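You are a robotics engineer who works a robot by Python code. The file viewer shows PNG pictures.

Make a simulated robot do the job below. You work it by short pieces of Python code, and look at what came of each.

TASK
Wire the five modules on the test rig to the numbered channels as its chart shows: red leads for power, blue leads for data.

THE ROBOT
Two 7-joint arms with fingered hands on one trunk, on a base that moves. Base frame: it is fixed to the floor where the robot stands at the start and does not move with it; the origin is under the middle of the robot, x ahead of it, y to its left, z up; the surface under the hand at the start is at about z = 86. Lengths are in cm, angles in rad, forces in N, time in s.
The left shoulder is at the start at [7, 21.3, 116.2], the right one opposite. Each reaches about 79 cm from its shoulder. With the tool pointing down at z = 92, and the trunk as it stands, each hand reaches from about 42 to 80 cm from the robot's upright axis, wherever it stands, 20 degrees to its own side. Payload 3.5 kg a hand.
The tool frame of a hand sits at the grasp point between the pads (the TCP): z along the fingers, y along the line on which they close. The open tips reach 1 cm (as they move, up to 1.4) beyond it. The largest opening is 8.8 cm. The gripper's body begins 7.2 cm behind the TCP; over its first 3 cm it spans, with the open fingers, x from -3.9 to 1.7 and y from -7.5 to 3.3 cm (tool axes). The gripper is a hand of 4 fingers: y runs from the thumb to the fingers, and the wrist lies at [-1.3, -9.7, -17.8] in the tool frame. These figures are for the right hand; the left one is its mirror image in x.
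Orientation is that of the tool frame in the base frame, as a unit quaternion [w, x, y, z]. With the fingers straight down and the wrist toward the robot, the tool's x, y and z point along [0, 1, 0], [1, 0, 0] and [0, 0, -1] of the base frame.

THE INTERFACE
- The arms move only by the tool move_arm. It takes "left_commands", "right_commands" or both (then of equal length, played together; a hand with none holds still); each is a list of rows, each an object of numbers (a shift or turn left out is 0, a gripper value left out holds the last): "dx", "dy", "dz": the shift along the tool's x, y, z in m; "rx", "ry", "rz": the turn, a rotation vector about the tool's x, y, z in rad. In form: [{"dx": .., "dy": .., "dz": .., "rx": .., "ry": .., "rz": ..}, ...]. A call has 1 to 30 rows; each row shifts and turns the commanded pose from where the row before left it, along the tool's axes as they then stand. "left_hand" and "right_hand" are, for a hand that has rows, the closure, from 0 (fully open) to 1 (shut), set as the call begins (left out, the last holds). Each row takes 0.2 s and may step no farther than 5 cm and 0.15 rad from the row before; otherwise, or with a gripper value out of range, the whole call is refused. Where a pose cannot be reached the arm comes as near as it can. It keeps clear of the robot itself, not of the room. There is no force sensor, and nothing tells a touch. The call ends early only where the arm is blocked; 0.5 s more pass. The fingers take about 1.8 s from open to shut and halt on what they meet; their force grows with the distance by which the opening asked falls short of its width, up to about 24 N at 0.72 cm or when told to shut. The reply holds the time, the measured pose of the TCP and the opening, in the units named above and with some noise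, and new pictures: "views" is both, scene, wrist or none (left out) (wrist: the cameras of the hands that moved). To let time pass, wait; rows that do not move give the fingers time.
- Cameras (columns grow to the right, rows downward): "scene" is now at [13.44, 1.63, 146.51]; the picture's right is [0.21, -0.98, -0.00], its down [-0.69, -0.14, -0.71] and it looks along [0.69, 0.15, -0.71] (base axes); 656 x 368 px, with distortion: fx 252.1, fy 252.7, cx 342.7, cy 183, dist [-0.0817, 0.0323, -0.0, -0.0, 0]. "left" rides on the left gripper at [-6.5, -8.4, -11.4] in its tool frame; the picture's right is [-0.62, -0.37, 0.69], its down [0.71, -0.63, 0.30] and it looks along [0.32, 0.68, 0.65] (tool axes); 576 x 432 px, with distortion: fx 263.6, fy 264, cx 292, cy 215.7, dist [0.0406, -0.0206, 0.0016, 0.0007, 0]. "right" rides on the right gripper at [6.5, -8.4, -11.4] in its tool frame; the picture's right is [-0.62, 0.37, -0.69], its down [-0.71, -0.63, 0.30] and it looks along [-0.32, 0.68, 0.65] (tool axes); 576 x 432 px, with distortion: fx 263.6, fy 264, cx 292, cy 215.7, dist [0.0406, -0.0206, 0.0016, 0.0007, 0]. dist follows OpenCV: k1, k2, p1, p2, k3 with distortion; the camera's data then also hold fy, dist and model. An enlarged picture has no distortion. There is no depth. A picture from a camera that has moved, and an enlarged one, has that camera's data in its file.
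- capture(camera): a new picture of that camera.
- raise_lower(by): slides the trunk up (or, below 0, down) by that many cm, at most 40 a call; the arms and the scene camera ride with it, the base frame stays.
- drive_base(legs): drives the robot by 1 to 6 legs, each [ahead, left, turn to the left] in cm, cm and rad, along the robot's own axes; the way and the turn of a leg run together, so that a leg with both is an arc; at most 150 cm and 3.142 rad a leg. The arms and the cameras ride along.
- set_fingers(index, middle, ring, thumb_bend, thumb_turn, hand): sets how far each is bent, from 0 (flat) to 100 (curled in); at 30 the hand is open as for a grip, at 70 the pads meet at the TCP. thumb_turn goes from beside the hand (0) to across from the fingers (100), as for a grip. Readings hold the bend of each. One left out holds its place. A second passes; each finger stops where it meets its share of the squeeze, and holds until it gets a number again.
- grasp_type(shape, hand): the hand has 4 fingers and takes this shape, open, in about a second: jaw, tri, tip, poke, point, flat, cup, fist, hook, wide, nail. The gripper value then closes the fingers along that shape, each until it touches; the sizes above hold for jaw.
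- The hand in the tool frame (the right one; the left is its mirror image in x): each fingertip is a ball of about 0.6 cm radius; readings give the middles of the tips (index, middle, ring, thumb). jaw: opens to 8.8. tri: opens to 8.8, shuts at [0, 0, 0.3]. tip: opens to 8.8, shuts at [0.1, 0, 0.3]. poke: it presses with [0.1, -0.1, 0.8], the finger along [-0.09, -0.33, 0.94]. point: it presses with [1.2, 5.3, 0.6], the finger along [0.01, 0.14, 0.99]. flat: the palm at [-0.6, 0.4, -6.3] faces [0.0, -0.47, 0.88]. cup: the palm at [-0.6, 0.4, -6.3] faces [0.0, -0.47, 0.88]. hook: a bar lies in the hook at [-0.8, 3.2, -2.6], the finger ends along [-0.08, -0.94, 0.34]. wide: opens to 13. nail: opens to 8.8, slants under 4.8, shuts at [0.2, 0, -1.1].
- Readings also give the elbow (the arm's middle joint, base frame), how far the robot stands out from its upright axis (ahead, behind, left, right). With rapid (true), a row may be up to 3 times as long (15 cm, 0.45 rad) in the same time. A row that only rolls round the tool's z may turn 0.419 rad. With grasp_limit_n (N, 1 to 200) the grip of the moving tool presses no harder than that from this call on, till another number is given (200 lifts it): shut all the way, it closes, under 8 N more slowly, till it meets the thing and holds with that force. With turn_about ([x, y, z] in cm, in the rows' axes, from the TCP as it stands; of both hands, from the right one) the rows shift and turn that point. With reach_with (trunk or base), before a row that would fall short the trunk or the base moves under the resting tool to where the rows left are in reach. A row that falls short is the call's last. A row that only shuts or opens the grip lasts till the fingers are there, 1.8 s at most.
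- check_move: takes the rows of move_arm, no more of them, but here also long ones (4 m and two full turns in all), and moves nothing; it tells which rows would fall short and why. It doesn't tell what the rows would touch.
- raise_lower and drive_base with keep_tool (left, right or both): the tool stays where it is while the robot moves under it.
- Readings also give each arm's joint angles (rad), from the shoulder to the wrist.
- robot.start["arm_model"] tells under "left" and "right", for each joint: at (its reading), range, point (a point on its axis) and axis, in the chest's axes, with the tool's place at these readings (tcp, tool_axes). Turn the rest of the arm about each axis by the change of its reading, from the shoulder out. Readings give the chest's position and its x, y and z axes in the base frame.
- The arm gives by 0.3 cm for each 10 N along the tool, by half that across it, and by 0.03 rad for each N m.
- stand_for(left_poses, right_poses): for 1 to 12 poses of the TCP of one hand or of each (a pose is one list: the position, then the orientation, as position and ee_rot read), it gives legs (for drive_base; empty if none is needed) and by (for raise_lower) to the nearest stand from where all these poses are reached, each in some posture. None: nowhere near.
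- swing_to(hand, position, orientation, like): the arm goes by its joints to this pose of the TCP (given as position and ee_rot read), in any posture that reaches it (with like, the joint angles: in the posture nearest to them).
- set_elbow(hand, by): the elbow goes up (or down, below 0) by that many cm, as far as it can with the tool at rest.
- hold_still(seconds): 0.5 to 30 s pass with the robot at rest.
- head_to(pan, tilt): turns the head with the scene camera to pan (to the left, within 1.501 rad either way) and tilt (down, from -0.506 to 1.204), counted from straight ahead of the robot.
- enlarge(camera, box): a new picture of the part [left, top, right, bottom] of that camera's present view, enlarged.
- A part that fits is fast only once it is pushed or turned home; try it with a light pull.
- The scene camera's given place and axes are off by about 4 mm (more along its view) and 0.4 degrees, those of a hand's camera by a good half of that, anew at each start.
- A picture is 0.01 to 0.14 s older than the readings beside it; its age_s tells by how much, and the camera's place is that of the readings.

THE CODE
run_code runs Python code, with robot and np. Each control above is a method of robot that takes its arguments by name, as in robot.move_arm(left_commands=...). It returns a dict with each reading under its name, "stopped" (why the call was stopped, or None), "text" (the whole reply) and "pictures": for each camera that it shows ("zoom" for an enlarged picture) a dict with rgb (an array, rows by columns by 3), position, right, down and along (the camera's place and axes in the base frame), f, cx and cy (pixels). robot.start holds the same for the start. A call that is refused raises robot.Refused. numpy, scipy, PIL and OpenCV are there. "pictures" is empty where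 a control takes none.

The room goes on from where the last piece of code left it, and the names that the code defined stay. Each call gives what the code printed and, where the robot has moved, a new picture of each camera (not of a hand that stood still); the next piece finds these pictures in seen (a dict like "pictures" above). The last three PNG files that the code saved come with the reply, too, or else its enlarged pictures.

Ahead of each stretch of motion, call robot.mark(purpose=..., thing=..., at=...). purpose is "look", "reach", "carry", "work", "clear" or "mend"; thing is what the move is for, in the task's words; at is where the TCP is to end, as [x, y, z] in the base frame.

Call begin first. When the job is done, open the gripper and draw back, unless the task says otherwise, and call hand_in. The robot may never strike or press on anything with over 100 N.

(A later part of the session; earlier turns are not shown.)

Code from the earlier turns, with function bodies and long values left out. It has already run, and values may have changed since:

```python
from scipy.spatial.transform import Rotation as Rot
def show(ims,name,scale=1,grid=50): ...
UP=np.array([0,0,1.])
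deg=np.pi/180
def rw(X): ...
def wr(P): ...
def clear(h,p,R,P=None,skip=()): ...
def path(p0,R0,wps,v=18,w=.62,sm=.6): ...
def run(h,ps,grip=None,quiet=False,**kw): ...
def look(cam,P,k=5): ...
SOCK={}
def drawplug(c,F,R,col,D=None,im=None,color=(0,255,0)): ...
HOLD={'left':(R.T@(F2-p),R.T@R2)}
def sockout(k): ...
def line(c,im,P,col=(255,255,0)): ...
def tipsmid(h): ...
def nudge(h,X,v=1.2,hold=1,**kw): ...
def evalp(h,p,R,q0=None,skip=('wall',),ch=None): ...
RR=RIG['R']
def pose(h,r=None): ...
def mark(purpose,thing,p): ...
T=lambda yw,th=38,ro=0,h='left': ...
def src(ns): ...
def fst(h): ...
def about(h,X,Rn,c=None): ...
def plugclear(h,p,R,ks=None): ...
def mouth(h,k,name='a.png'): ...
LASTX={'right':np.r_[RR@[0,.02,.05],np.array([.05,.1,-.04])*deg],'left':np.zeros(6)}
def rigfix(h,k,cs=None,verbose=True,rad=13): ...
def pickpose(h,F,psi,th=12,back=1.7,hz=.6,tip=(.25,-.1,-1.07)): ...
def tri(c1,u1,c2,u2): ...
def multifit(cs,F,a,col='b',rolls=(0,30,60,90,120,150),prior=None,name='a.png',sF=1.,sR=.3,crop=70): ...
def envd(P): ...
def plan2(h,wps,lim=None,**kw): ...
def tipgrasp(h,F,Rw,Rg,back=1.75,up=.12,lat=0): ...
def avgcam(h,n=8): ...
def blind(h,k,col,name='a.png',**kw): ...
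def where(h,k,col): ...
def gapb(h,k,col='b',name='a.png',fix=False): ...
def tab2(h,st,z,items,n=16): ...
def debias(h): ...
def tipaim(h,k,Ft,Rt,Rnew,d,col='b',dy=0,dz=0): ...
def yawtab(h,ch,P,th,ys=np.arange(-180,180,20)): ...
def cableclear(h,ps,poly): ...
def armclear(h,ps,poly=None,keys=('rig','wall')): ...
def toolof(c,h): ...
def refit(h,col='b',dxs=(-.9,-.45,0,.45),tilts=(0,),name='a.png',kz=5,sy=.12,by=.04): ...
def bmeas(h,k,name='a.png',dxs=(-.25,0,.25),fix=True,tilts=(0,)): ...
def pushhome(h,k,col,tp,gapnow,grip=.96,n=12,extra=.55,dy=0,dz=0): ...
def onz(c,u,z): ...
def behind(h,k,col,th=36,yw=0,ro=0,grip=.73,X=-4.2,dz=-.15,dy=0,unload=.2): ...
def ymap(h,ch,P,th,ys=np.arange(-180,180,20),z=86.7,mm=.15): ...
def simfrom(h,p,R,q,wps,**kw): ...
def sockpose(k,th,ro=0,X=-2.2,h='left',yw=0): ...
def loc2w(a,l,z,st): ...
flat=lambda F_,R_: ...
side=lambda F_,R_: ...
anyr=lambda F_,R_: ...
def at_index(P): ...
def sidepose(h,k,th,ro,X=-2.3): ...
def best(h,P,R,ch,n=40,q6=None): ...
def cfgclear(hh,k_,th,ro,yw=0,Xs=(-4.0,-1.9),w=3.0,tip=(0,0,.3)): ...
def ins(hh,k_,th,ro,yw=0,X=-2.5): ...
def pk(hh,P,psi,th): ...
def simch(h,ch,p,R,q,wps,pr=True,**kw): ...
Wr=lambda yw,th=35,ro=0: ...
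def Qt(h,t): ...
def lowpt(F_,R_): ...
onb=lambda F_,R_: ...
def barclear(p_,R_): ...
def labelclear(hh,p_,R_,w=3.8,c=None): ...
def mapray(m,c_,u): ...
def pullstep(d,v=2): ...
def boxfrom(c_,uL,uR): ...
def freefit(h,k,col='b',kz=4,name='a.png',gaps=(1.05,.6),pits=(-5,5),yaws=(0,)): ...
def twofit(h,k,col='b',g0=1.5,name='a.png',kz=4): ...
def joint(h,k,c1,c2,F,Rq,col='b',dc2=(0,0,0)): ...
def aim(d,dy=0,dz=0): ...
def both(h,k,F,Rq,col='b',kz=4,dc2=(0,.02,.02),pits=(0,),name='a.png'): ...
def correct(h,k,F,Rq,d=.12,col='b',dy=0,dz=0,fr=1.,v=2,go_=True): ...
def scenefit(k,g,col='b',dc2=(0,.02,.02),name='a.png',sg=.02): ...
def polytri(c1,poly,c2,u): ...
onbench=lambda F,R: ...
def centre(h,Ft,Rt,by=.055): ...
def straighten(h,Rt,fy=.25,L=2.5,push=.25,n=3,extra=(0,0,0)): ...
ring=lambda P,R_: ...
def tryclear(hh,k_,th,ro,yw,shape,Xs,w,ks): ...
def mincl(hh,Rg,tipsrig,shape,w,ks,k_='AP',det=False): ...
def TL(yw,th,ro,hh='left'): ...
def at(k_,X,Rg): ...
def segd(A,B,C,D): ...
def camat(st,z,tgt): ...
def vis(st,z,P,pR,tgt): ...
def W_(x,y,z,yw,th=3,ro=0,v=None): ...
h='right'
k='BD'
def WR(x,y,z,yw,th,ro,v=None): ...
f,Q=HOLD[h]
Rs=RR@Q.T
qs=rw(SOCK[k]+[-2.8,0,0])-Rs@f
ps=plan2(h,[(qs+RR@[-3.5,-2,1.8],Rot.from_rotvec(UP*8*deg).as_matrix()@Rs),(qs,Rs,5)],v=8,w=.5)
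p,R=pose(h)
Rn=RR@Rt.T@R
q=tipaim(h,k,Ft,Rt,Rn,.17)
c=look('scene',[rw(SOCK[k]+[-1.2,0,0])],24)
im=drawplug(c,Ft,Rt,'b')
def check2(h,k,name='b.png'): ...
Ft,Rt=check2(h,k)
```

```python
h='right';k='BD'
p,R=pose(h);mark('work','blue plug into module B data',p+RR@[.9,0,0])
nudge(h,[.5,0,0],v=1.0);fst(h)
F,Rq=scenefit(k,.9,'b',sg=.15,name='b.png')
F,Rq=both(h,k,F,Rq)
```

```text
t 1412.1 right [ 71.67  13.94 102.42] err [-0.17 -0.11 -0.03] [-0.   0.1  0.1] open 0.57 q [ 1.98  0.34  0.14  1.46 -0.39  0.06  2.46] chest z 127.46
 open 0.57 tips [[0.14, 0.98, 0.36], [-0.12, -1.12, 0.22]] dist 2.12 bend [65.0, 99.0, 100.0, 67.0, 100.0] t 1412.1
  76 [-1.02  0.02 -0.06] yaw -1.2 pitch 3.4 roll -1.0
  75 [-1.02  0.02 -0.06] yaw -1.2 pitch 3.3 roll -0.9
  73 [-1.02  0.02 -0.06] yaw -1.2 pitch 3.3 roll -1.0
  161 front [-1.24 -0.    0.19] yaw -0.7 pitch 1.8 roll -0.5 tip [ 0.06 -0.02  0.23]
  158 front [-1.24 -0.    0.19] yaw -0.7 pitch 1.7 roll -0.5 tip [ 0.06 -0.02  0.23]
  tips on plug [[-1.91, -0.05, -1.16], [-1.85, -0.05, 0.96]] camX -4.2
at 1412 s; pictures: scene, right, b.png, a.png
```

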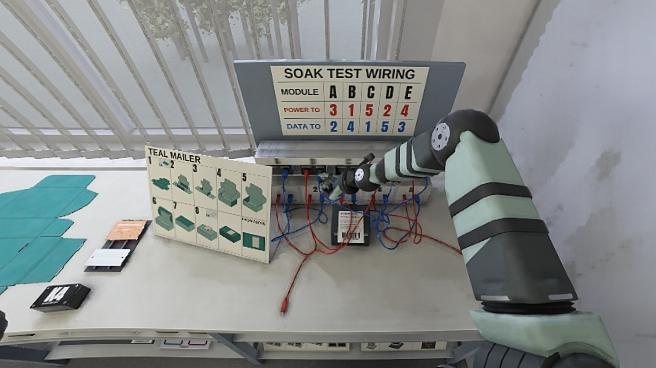

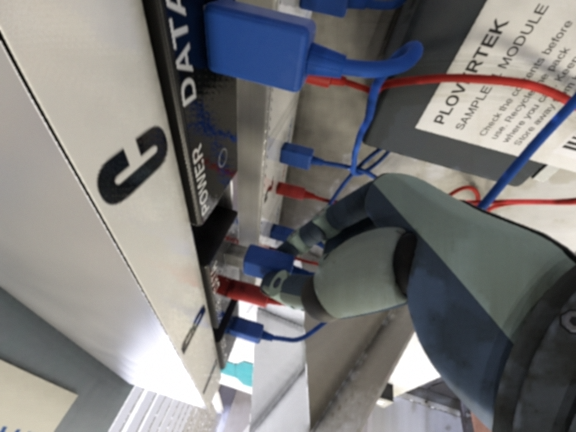

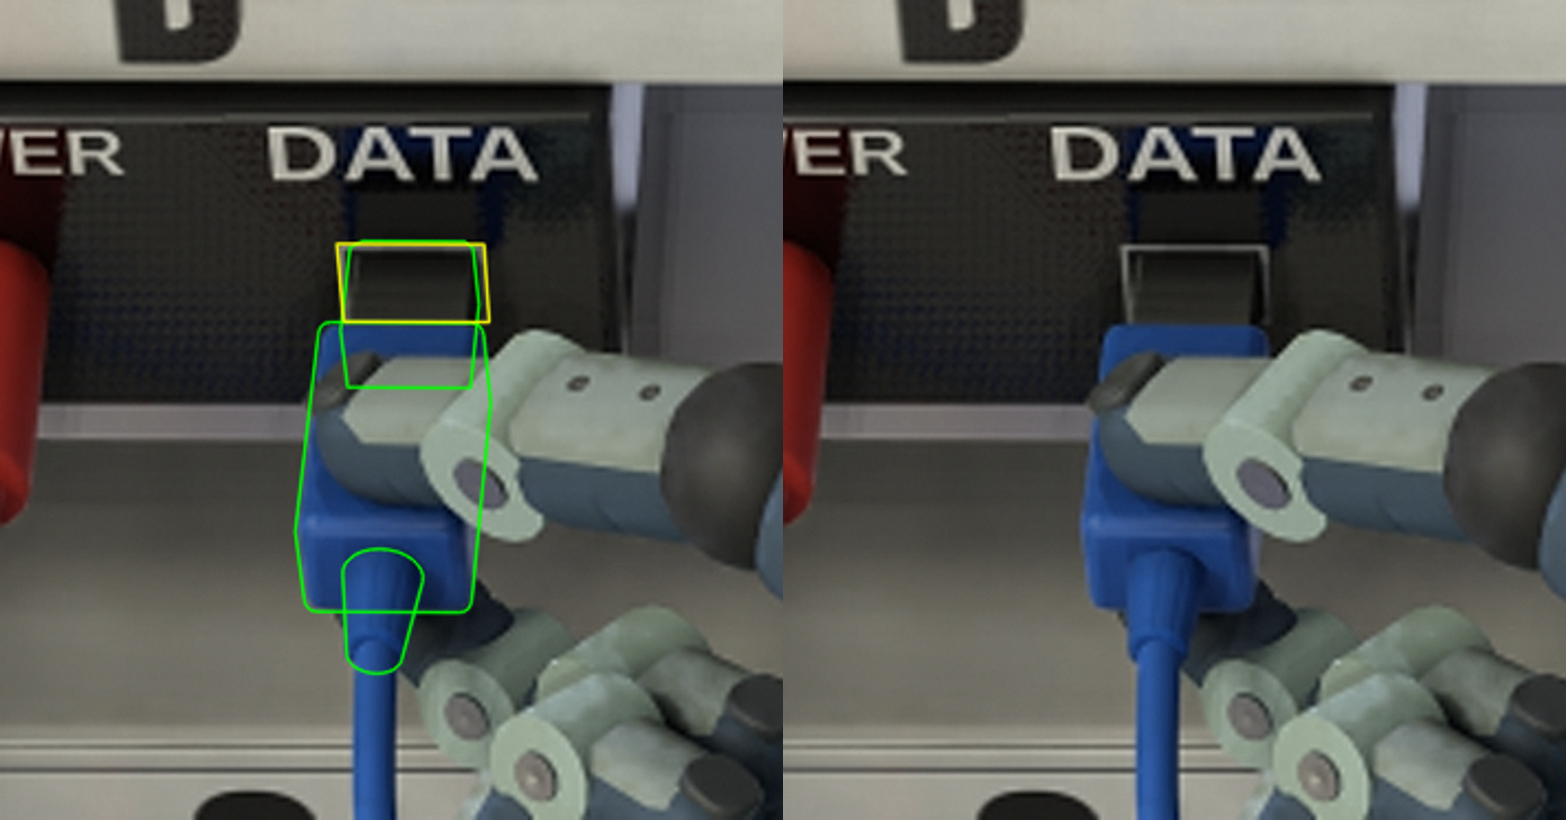

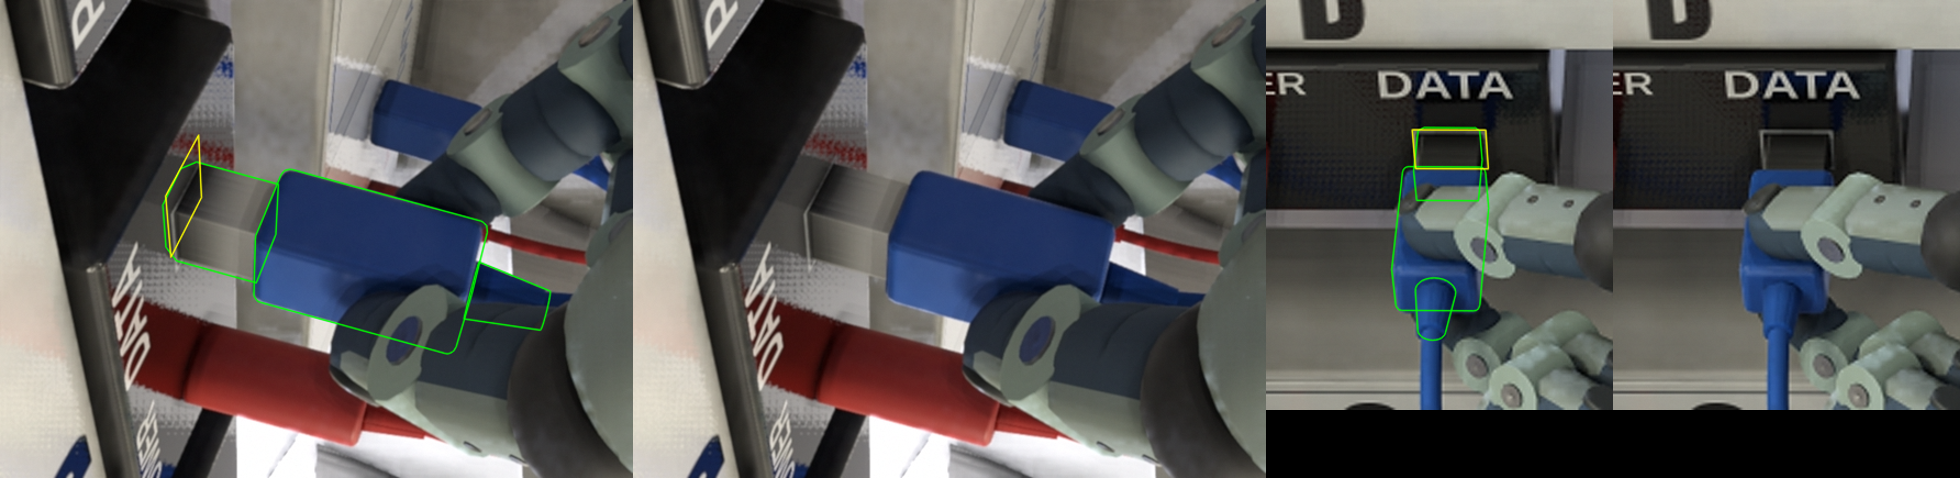

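```python
F,Rq,tp=gapb(h,k,'b',fix=True);print(LASTX[h].round(3))
```

```text
GAP 1.10 [ 0.04 -0.02] yaw -0.9 pitch 2.3 roll 0.5 edges 139 tips [[-3.02, -0.18, -1.26], [-3.01, -0.16, 0.86]] mid [-3.01 -0.17 -0.2 ] open 0.57 hand yaw -97 th -58 roll -82 camX -4.1
[ 0.057 -0.005 -0.081 -0.001 -0.001  0.002]
at 1412 s; pictures: a.png
```

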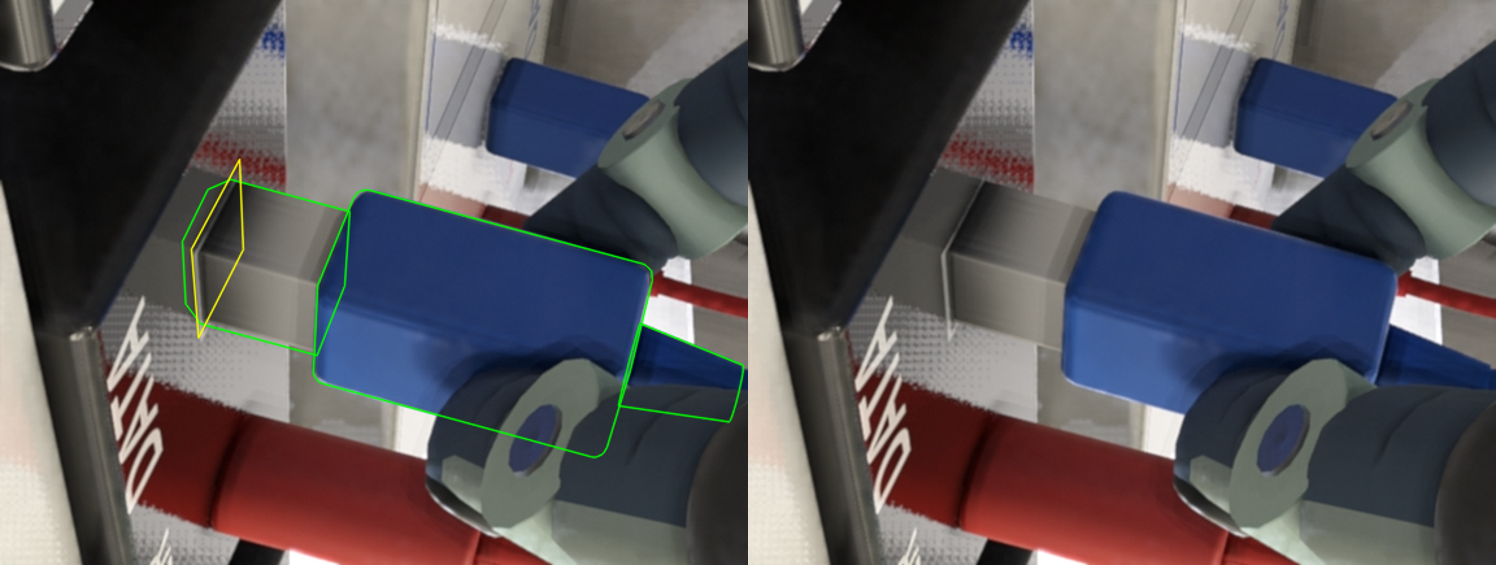

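```python
nudge(h,[.68,0,.06],v=1.2);fst(h)
F,Rq,tp=gapb(h,k,'b',fix=True)
```

```text
t 1413.5 right [ 72.03  14.04 102.44] err [-0.32  0.03 -0.04] [-0.  -0.3 -0. ] open 0.51 q [ 1.96  0.34  0.15  1.43 -0.39  0.03  2.47] chest z 127.37
 open 0.51 tips [[0.48, 0.99, 0.46], [-0.3, -0.92, 0.18]] dist 2.08 bend [65.0, 100.0, 100.0, 68.0, 100.0] t 1413.5
 GAP 0.87 [ 0.03 -0.07] yaw -0.4 pitch 6.2 roll -0.1 edges 141 tips [[-2.56, -0.07, -1.21], [-3.07, 0.17, 0.8]] mid [-2.81  0.05 -0.21] open 0.51 hand yaw -97 th -58 roll -82 camX -3.6
at 1413 s; pictures: scene, right, a.png
```

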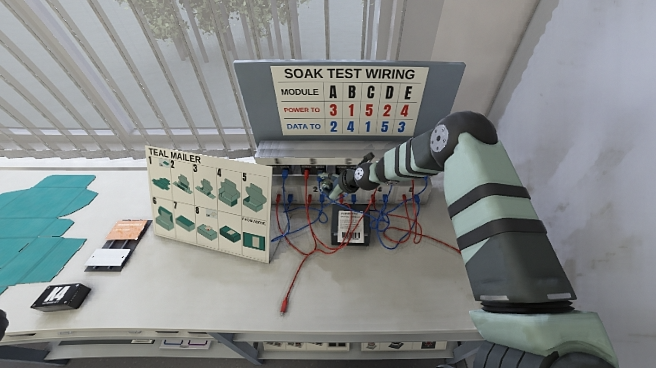

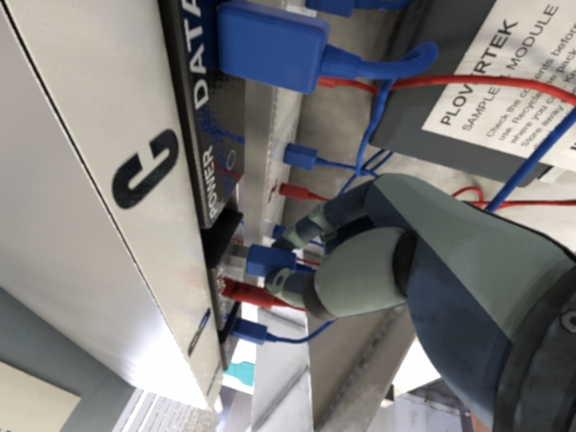

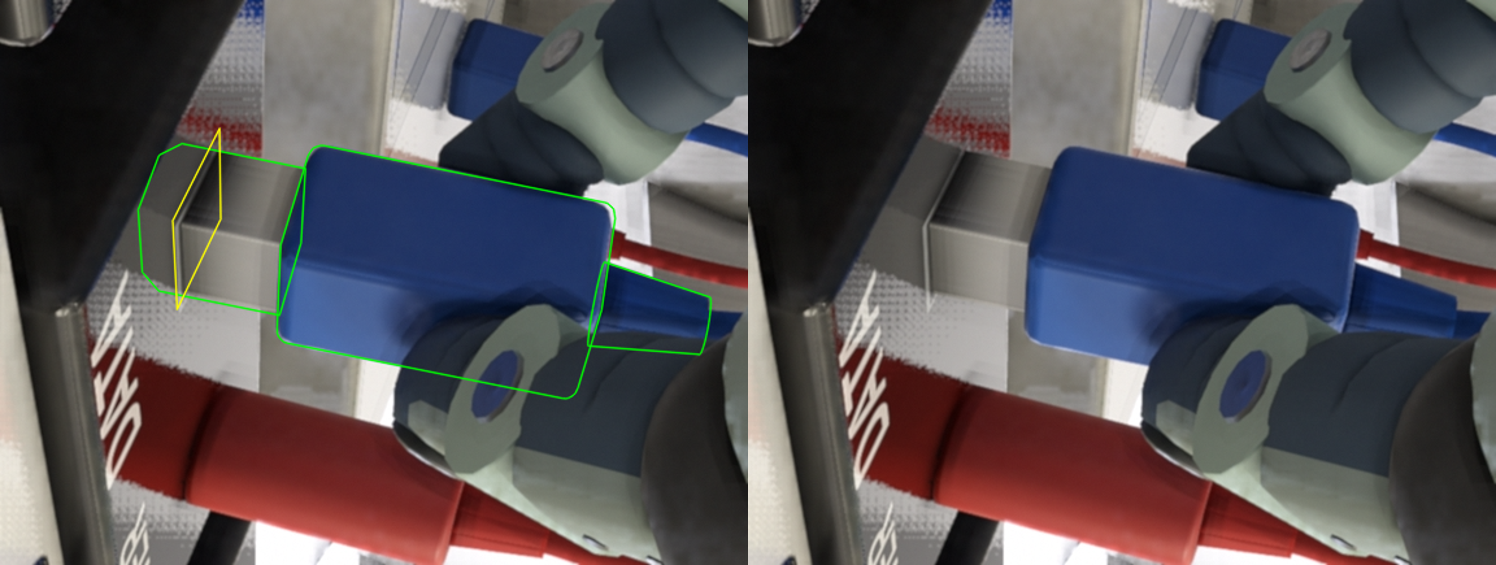

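```python
nudge(h,[-.1,-.03,.26],v=.8,hold=2,grasp_limit_n=7);fst(h)
F,Rq,tp=gapb(h,k,'b',fix=True)
```

```text
t 1414.5 right [ 72.24  13.91 102.58] err [ 0.31 -0.09 -0.12] [0.  0.2 0. ] open 0.36 q [ 1.97  0.34  0.15  1.44 -0.39  0.04  2.47] chest z 127.53
 open 0.36 tips [[-0.06, 0.99, 0.44], [-0.27, -0.97, 0.35]] dist 1.97 bend [64.0, 100.0, 100.0, 68.0, 100.0] t 1414.5
 GAP 0.70 [0.13 0.03] yaw -1.1 pitch -0.5 roll 1.2 edges 139 tips [[-2.6, 0.04, -0.97], [-2.55, 0.07, 1.0]] mid [-2.57  0.05  0.01] open 0.36 hand yaw -97 th -58 roll -82 camX -3.5
at 1415 s; pictures: scene, a.png
```

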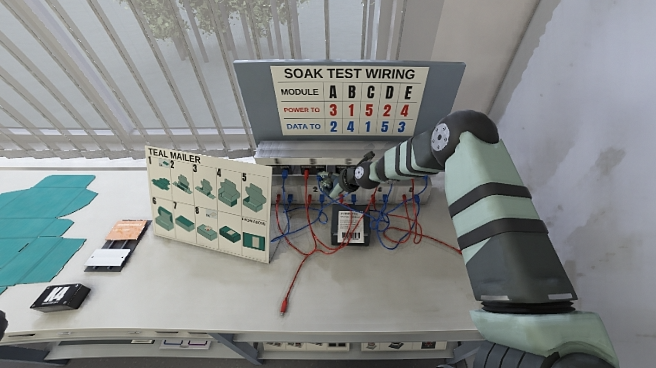

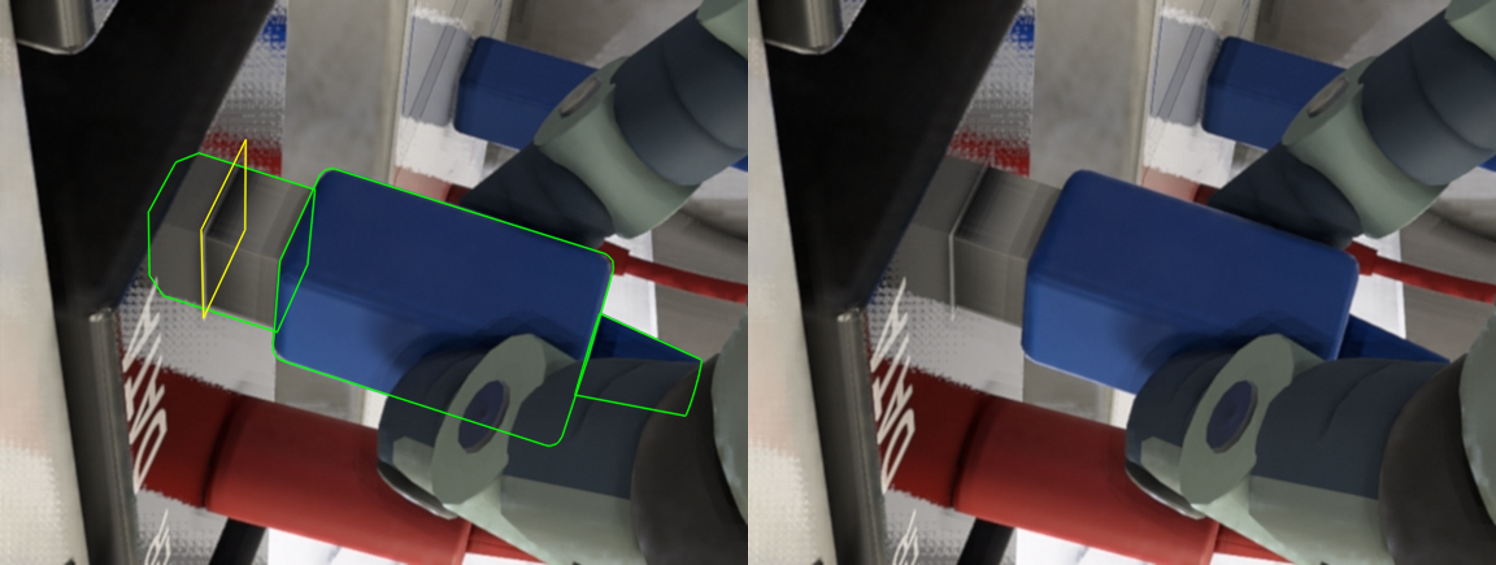

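```python
nudge(h,[.3,-.02,0],v=1.0,hold=1,grasp_limit_n=9);fst(h)
F,Rq,tp=gapb(h,k,'b',fix=True)
m=wr(tipsmid(h))-SOCK[k]+LASTX[h][:3]@RR
for yw in (0,-6,6):
  for th in (30,37,44):
    for ro in (10,20,30,40):
        Rn=T(yw,th,ro,h);q=about(h,np.array([-4.05,0,-.15])-m,Rn);q2=q+RR@[1.2,0,0]
        e=evalp(h,q,Rn);print(yw,th,ro,np.round(e[:2],2),np.round(evalp(h,q2,Rn)[:2],2),clear(h,q2,Rn,None,('wall',)),plugclear(h,q2,Rn))
```

```text
t 1415.4 right [ 72.44  13.98 102.75] err [-0.1   0.06  0.17] [-0.2  0.1  0.2] open 0.43 q [ 1.97  0.34  0.15  1.42 -0.39  0.02  2.47] chest z 127.36
 open 0.43 tips [[0.14, 0.95, 0.36], [-0.36, -0.96, 0.13]] dist 1.99 bend [64.0, 100.0, 100.0, 68.0, 100.0] t 1415.4
 GAP 0.63 [0.11 0.  ] yaw -0.2 pitch -0.3 roll 0.1 edges 141 tips [[-2.36, -0.23, -0.74], [-2.61, -0.13, 1.23]] mid [-2.49 -0.18  0.25] open 0.43 hand yaw -97 th -58 roll -82 camX -3.3
0 30 10 [2.23 0.01] [1.83 0.01] {'rig': (2.5, 43), 'board': (4.0, 22), 'table': (16.2, 46), 'box': (8.9, 46)} {'BP': (1.2, 43)}
0 30 20 [0.01 0.03] [0.01 0.04] {'rig': (2.5, 43), 'board': (5.7, 22), 'table': (15.7, 46), 'box': (8.4, 46)} {'BP': (1.6, 43)}
0 30 30 [0.   0.14] [0.   0.14] {'rig': (2.5, 43), 'board': (7.7, 22), 'table': (15.2, 46), 'box': (8.0, 46)} {'BP': (2.0, 43)}
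0 30 40 [0.   0.24] [0.   0.25] {'rig': (2.5, 43), 'board': (9.7, 23), 'table': (14.8, 46), 'box': (7.6, 46)} {'BP': (2.4, 43)}
0 37 10 [2.19 0.01] [2.71 0.01] {'rig': (2.7, 43), 'board': (4.0, 24), 'table': (15.8, 46), 'box': (8.5, 46)} {'BP': (1.2, 43)}
0 37 20 [0.01 0.07] [0.01 0.06] {'rig': (2.7, 43), 'board': (5.6, 22), 'table': (15.3, 46), 'box': (8.1, 46)} {'BP': (1.5, 43)}
0 37 30 [0.01 0.17] [0.01 0.15] {'rig': (2.7, 43), 'board': (7.4, 22), 'table': (14.9, 46), 'box': (7.7, 46)} {'BP': (1.9, 43)}
0 37 40 [0.   0.24] [0.   0.22] {'rig': (2.7, 43), 'board': (9.2, 23), 'table': (14.5, 46), 'box': (7.3, 46)} {'BP': (2.3, 43)}
0 44 10 [1.9  0.01] [2.9  0.01] {'rig': (2.8, 43), 'board': (4.0, 24), 'table': (15.4, 46), 'box': (8.2, 46)} {'BP': (1.1, 43)}
0 44 20 [0.   0.09] [0.01 0.07] {'rig': (2.8, 43), 'board': (5.5, 22), 'table': (15.0, 46), 'box': (7.8, 46)} {'BP': (1.5, 43)}
0 44 30 [0.  0.2] [0.   0.19] {'rig': (2.8, 43), 'board': (7.1, 22), 'table': (14.6, 46), 'box': (7.4, 46)} {'BP': (1.9, 43)}
0 44 40 [0.  0.3] [0.   0.28] {'rig': (2.8, 43), 'board': (8.8, 23), 'table': (14.2, 46), 'box': (7.1, 46)} {'BP': (2.3, 43)}
-6 30 10 [3.67 0.01] [1.28 0.01] {'rig': (2.3, 43), 'board': (3.2, 22), 'table': (16.2, 46), 'box': (9.0, 46)} {'BP': (1.2, 43)}
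-6 30 20 [0.01 0.02] [0.   0.03] {'rig': (2.4, 43), 'board': (5.0, 22), 'table': (15.7, 46), 'box': (8.5, 46)} {'BP': (1.6, 43)}
-6 30 30 [0.01 0.13] [0.01 0.13] {'rig': (2.4, 43), 'board': (7.0, 22), 'table': (15.2, 46), 'box': (8.1, 46)} {'BP': (2.0, 43)}
-6 30 40 [0.   0.23] [0.   0.24] {'rig': (2.4, 43), 'board': (9.0, 23), 'table': (14.8, 46), 'box': (7.6, 46)} {'BP': (2.4, 43)}
-6 37 10 [5.68 0.01] [4.28 0.01] {'rig': (2.5, 43), 'board': (3.1, 22), 'table': (15.8, 46), 'box': (8.6, 46)} {'BP': (1.1, 43)}
-6 37 20 [0.01 0.04] [0.01 0.02] {'rig': (2.5, 43), 'board': (4.7, 22), 'table': (15.3, 46), 'box': (8.2, 46)} {'BP': (1.5, 43)}
-6 37 30 [0.01 0.16] [0.01 0.15] {'rig': (2.5, 43), 'board': (6.5, 22), 'table': (14.9, 46), 'box': (7.8, 46)} {'BP': (1.9, 43)}
-6 37 40 [0.   0.27] [0.   0.25] {'rig': (2.6, 43), 'board': (8.4, 22), 'table': (14.5, 46), 'box': (7.4, 46)} {'BP': (2.3, 43)}
-6 44 10 [7.15 0.01] [6.38 0.01] {'rig': (2.6, 43), 'board': (3.0, 22), 'table': (15.4, 46), 'box': (8.3, 46)} {'BP': (1.1, 43)}
-6 44 20 [0.01 0.03] [0.01 0.02] {'rig': (2.6, 43), 'board': (4.5, 22), 'table': (15.0, 46), 'box': (7.9, 46)} {'BP': (1.4, 43)}
-6 44 30 [0.01 0.17] [0.01 0.16] {'rig': (2.6, 43), 'board': (6.1, 22), 'table': (14.6, 46), 'box': (7.5, 46)} {'BP': (1.8, 43)}
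-6 44 40 [0.   0.29] [0.   0.28] {'rig': (2.7, 43), 'board': (7.8, 22), 'table': (14.2, 46), 'box': (7.2, 46)} {'BP': (2.2, 43)}
6 30 10 [0.   0.01] [0.13 0.01] {'rig': (2.5, 40), 'board': (4.6, 24), 'table': (16.2, 46), 'box': (8.9, 46)} {'BP': (1.3, 43)}
6 30 20 [0.01 0.04] [0.   0.05] {'rig': (2.4, 40), 'board': (6.6, 22), 'table': (15.7, 46), 'box': (8.4, 46)} {'BP': (1.7, 43)}
6 30 30 [0.01 0.14] [0.   0.15] {'rig': (2.4, 40), 'board': (8.5, 22), 'table': (15.2, 46), 'box': (8.0, 46)} {'BP': (2.1, 43)}
6 30 40 [0.   0.26] [0.   0.26] {'rig': (2.4, 40), 'board': (10.4, 23), 'table': (14.8, 46), 'box': (7.5, 46)} {'BP': (2.5, 43)}
6 37 10 [0.   0.01] [0.   0.01] {'rig': (2.6, 40), 'board': (4.8, 24), 'table': (15.8, 46), 'box': (8.5, 46)} {'BP': (1.2, 43)}
6 37 20 [0.01 0.09] [0.01 0.07] {'rig': (2.6, 40), 'board': (6.5, 24), 'table': (15.3, 46), 'box': (8.1, 46)} {'BP': (1.6, 43)}
6 37 30 [0.   0.15] [0.01 0.13] {'rig': (2.6, 40), 'board': (8.3, 22), 'table': (14.9, 46), 'box': (7.7, 46)} {'BP': (2.0, 43)}
6 37 40 [0.   0.23] [0.   0.24] {'rig': (2.6, 40), 'board': (10.0, 23), 'table': (14.5, 46), 'box': (7.3, 46)} {'BP': (2.4, 43)}
6 44 10 [0.   0.02] [0.   0.01] {'rig': (2.8, 40), 'board': (4.8, 36), 'table': (15.4, 46), 'box': (8.1, 46)} {'BP': (1.2, 43)}
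6 44 20 [0.   0.12] [0.   0.12] {'rig': (2.8, 40), 'board': (6.5, 24), 'table': (15.0, 46), 'box': (7.7, 46)} {'BP': (1.6, 43)}
6 44 30 [0.   0.22] [0.  0.2] {'rig': (2.7, 40), 'board': (8.1, 22), 'table': (14.6, 46), 'box': (7.4, 46)} {'BP': (1.9, 43)}
6 44 40 [0.   0.28] [0.   0.26] {'rig': (2.7, 40), 'board': (9.6, 23), 'table': (14.2, 46), 'box': (7.0, 46)} {'BP': (2.3, 43)}
at 1415 s; pictures: scene, a.png
```

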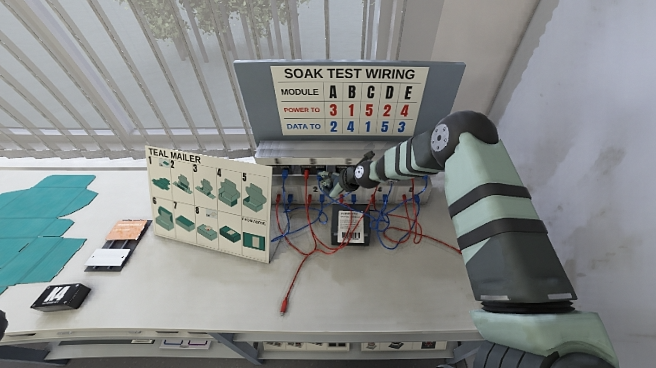

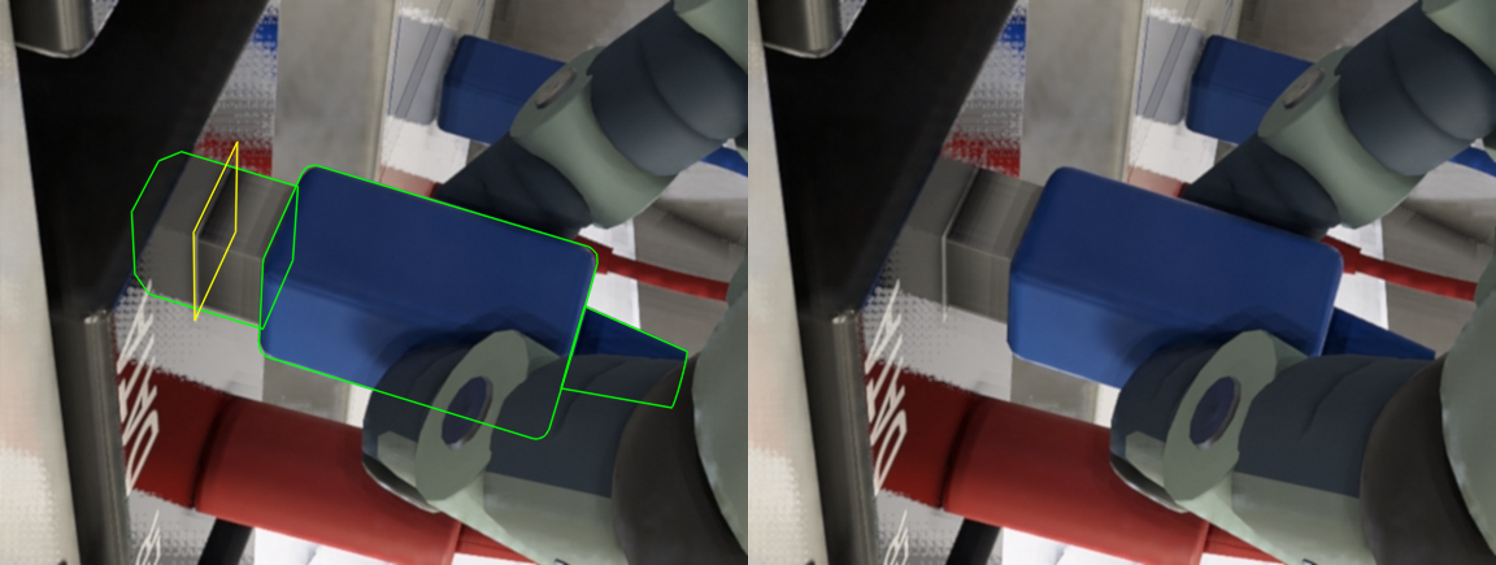

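```python
p,R=pose(h);m=wr(tipsmid(h))-SOCK[k]+LASTX[h][:3]@RR
Rn=T(3,41,22,h);q=about(h,np.array([-4.1,0,-.1])-m,Rn)
Rm=Rot.from_rotvec(Rot.from_matrix(Rn@R.T).as_rotvec()*.25).as_matrix()@R;qm=about(h,np.array([-3.7,0,0])-m,Rm)
u=p+RR@[-.2,0,-.1]
print(clear(h,q,Rn,None,('wall',)),plugclear(h,q,Rn),evalp(h,q,Rn)[:2])
mark('work','blue plug in module B data: push it home from behind',q)
run(h,[(u,R)]*3+path(u,R,[(qm,Rm),(q,Rn)],v=3.5,w=.55,sm=.3)+[(q,Rn)],grip=.74,grasp_limit_n=10);fst(h)
F,Rq,tp=gapb(h,k,'b',fix=True)
```

```text
{'rig': (4.1, 40), 'board': (6.7, 24), 'table': (15.1, 46), 'box': (7.8, 46)} {'BP': (1.8, 43)} (np.float64(0.005070457114339857), 0.12060112851058297)
t 1419.7 right [ 71.12  14.38 102.59] err [ 0.32  0.23 -0.05] [0.2 0.1 0.2] open 2.51 q [ 1.98 -0.34  0.06  1.18  0.61 -0.44  2.26] chest z 127.53
 open 2.51 tips [[-0.04, 1.68, 0.31], [0.0, -1.84, 0.25]] dist 3.52 bend [60.0, 93.0, 95.0, 59.0, 100.0] t 1419.7
 GAP 0.64 [-0.09 -0.04] yaw 3.9 pitch -0.9 roll -1.3 edges 175 tips [[-3.56, -1.23, -0.8], [-3.74, 1.99, 0.6]] mid [-3.65  0.38 -0.1 ] open 2.51 hand yaw 3 th 41 roll -22 camX -6.4
at 1420 s; pictures: scene, right, a.png
```

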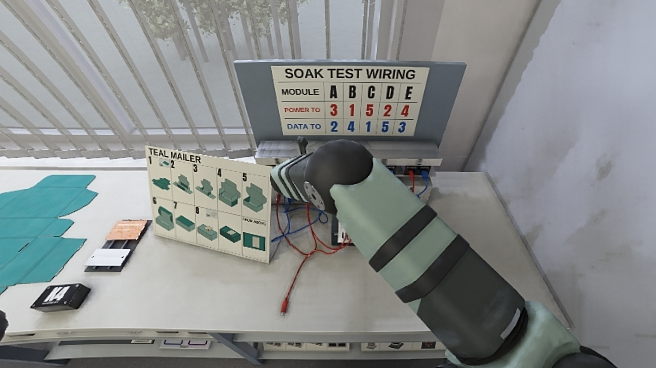

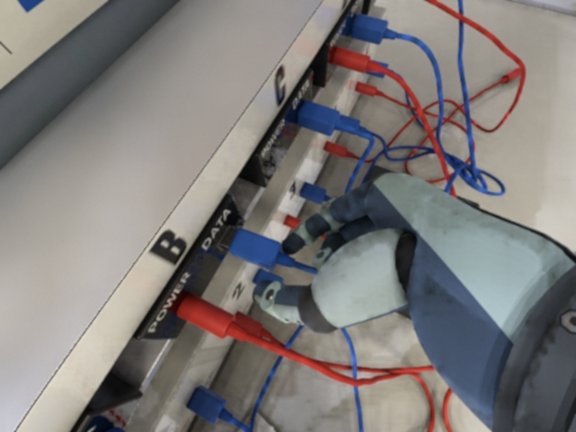

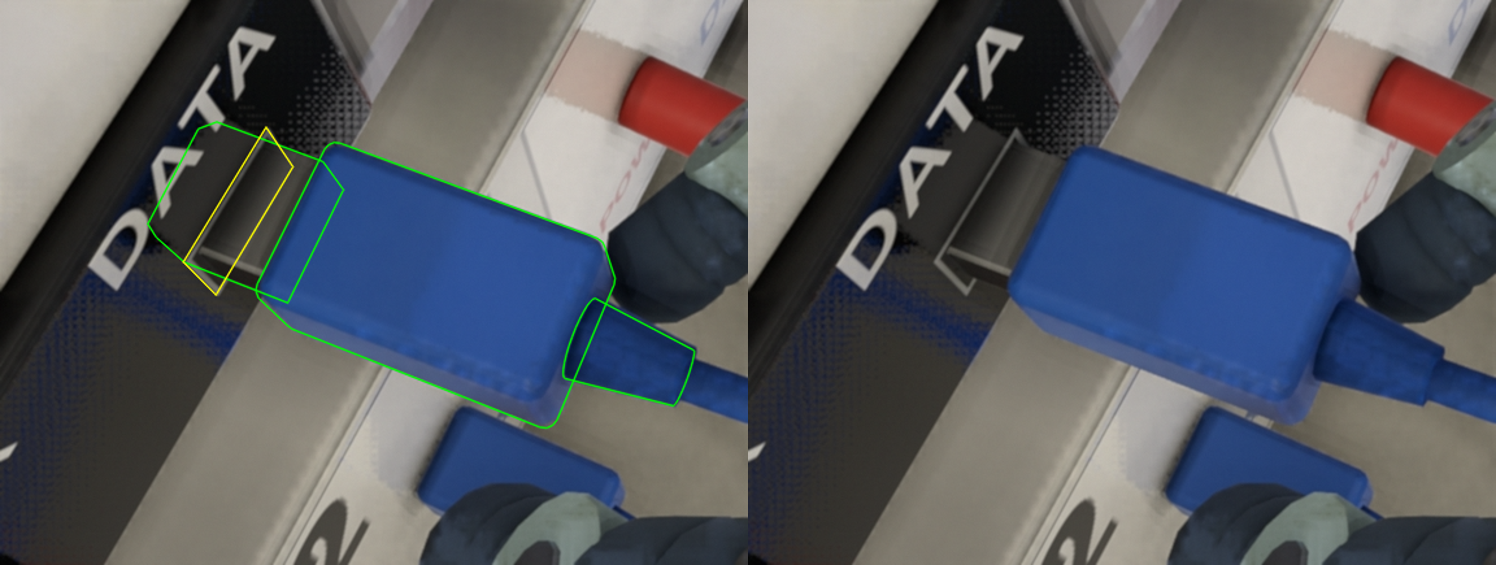

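```python
nudge(h,[-.55,-.5,.05],v=1.5,hold=1);fst(h)
F,Rq,tp=gapb(h,k,'b',fix=True)
```

```text
t 1421.0 right [ 70.7   13.74 102.62] err [ 0.08 -0.09 -0.02] [-0.5 -0.1 -0.3] open 2.27 q [ 1.97 -0.27  0.2   1.19  0.77 -0.36  2.15] chest z 127.69
 open 2.27 tips [[0.02, 1.78, 0.4], [0.0, -1.84, 0.25]] dist 3.62 bend [58.0, 93.0, 95.0, 59.0, 100.0] t 1421.0
 GAP 0.64 [-0.13 -0.07] yaw 6.2 pitch 0.5 roll -1.7 edges 165 tips [[-3.86, -1.86, -0.82], [-4.14, 1.46, 0.61]] mid [-4.   -0.2  -0.11] open 2.27 hand yaw 3 th 41 roll -22 camX -6.9
at 1424 s; pictures: scene, right, a.png
```

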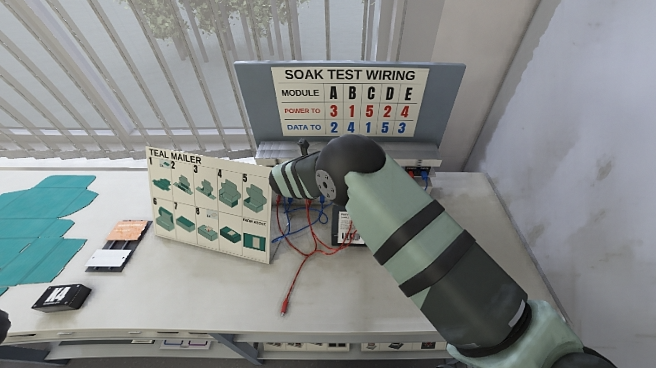

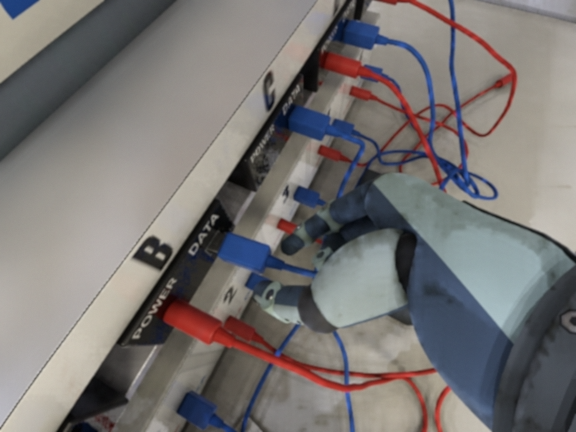

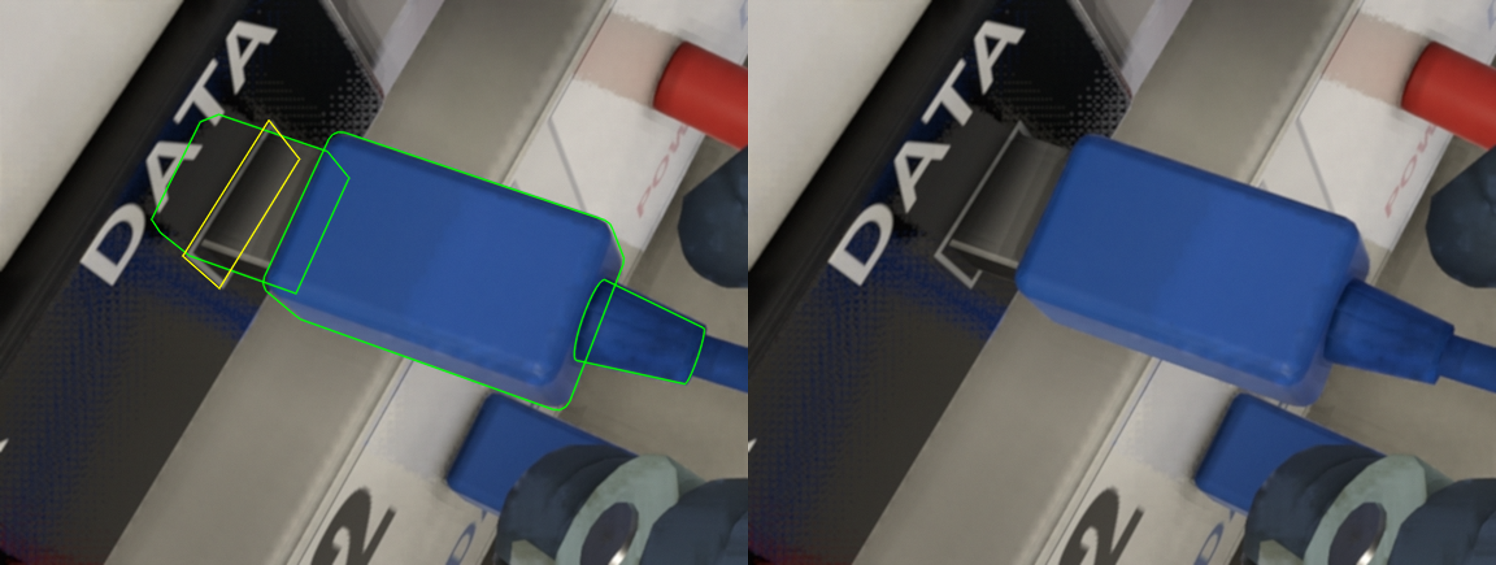

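```python
p,R=pose(h);q=p+RR@[-.12,0,.03]
run(h,[(q,R)]*5,grip=.96,grasp_limit_n=12);fst(h)
F,Rq,tp=gapb(h,k,'b',fix=True)
```

```text
t 1429.7 right [ 70.51  13.7  102.65] err [-0.07 -0.03  0.  ] [0. 0. 0.] open 0.41 q [ 1.97 -0.27  0.2   1.19  0.77 -0.36  2.15] chest z 127.69
 open 0.41 tips [[0.04, 0.82, 0.45], [0.02, -0.94, 0.2]] dist 1.78 bend [67.0, 93.0, 95.0, 67.0, 100.0] t 1429.7
 GAP 0.63 [-0.09 -0.1 ] yaw 4.5 pitch 0.3 roll -0.8 edges 154 tips [[-4.07, -1.01, -0.44], [-4.33, 0.54, 0.38]] mid [-4.2  -0.24 -0.03] open 0.41 hand yaw 3 th 41 roll -22 camX -7.0
at 1430 s; pictures: scene, right, a.png
```

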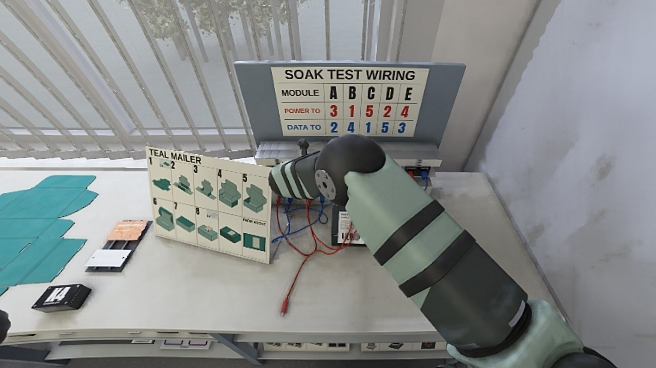

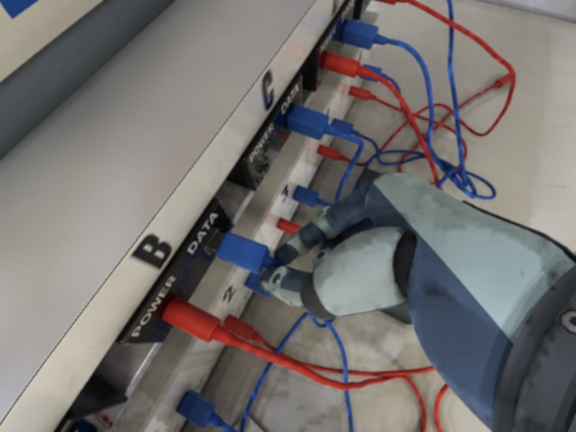

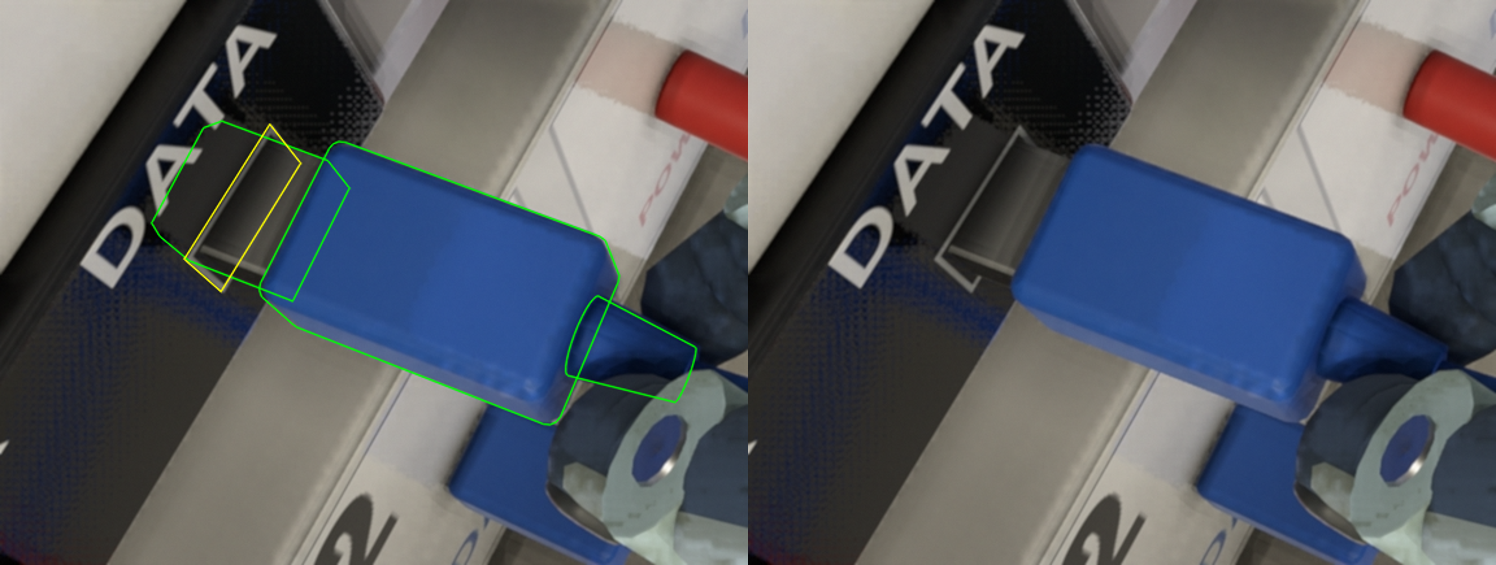

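```python
p,R=pose(h);a=p+RR@[.25,.27,.03];q=p+RR@[1.4,.3,.05]
run(h,path(p,R,[(a,R),(q,R)],v=1.3,sm=.2)+[(q,R)]);fst(h)
F,Rq,tp=gapb(h,k,'b',fix=True)
```

```text
t 1431.4 right [ 71.12  14.2  102.56] err [-0.75  0.06 -0.14] [-0.1 -0.5  0.2] open 0.01 q [ 1.93 -0.27  0.18  1.11  0.76 -0.41  2.12] chest z 127.68
 open 0.01 tips [[0.08, 0.75, 0.39], [-0.1, -0.91, 0.33]] dist 1.67 bend [65.0, 94.0, 96.0, 68.0, 100.0] t 1431.4
 GAP 0.36 [-0.01 -0.12] yaw 1.8 pitch 3.7 roll -0.2 edges 146 tips [[-3.57, -0.63, -0.6], [-3.82, 0.92, -0.05]] mid [-3.7   0.14 -0.33] open 0.01 hand yaw 3 th 40 roll -22 camX -6.2
at 1431 s; pictures: scene, right, a.png
```

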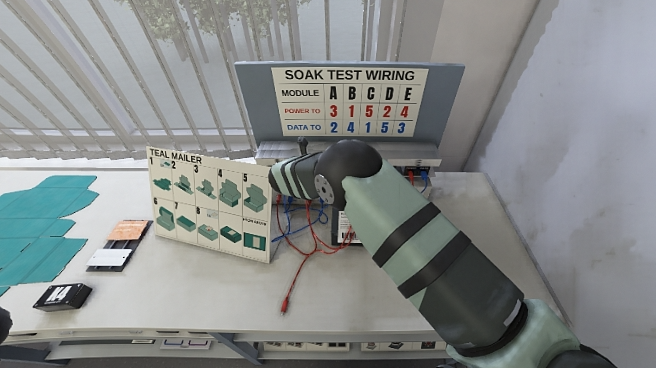

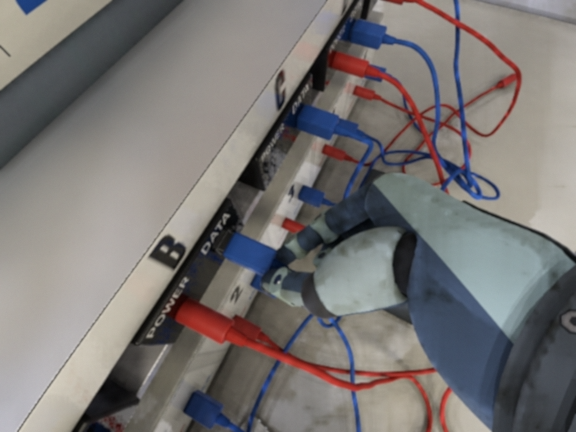

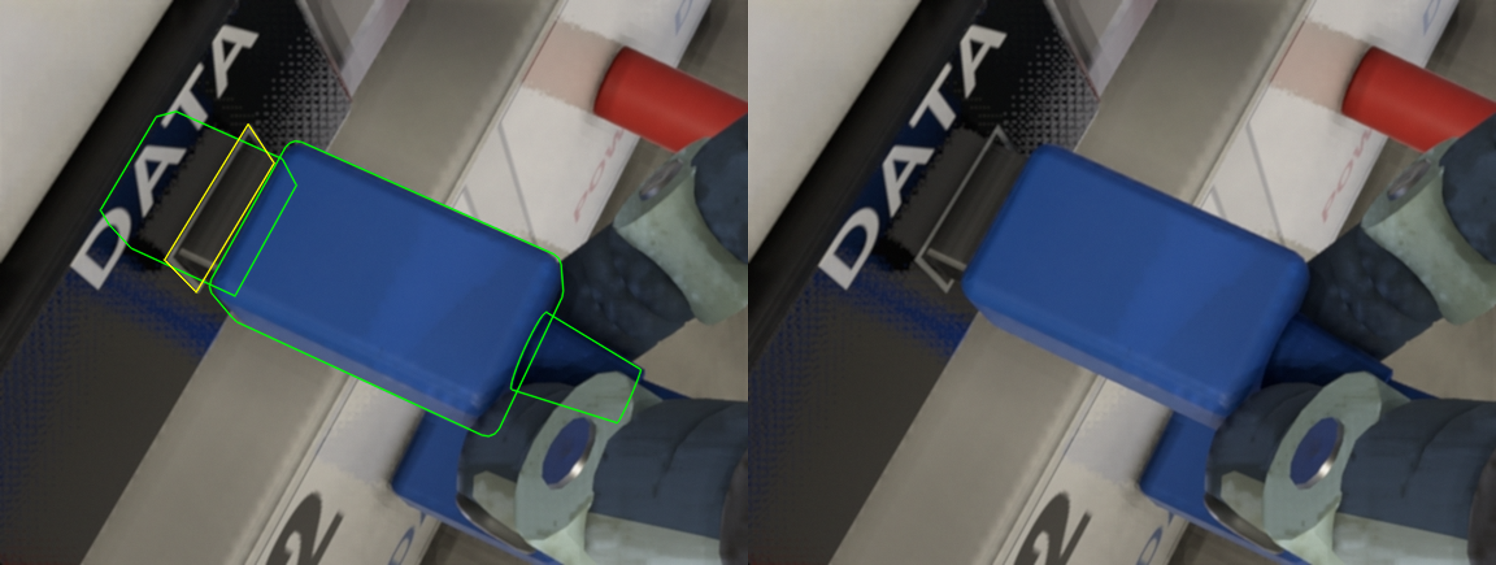

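```python
nudge(h,[.12,.0,.3],v=.8,hold=2);fst(h)
F,Rq,tp=gapb(h,k,'b',fix=True)
```

```text
t 1432.7 right [ 71.46  14.09 102.96] err [ 0.22 -0.12  0.1 ] [0. 0. 0.] open 0.01 q [ 1.94 -0.27  0.18  1.1   0.76 -0.42  2.11] chest z 127.71
 open 0.01 tips [[0.06, 0.78, 0.42], [-0.1, -0.91, 0.33]] dist 1.70 bend [65.0, 94.0, 96.0, 68.0, 100.0] t 1432.7
 GAP -0.01 [-0.03 -0.08] yaw 2.8 pitch 0.0 roll -0.1 edges 126 tips [[-3.2, -0.74, -0.27], [-3.45, 0.83, 0.33]] mid [-3.33  0.04  0.03] open 0.01 hand yaw 3 th 40 roll -22 camX -5.9
at 1433 s; pictures: scene, right, a.png
```

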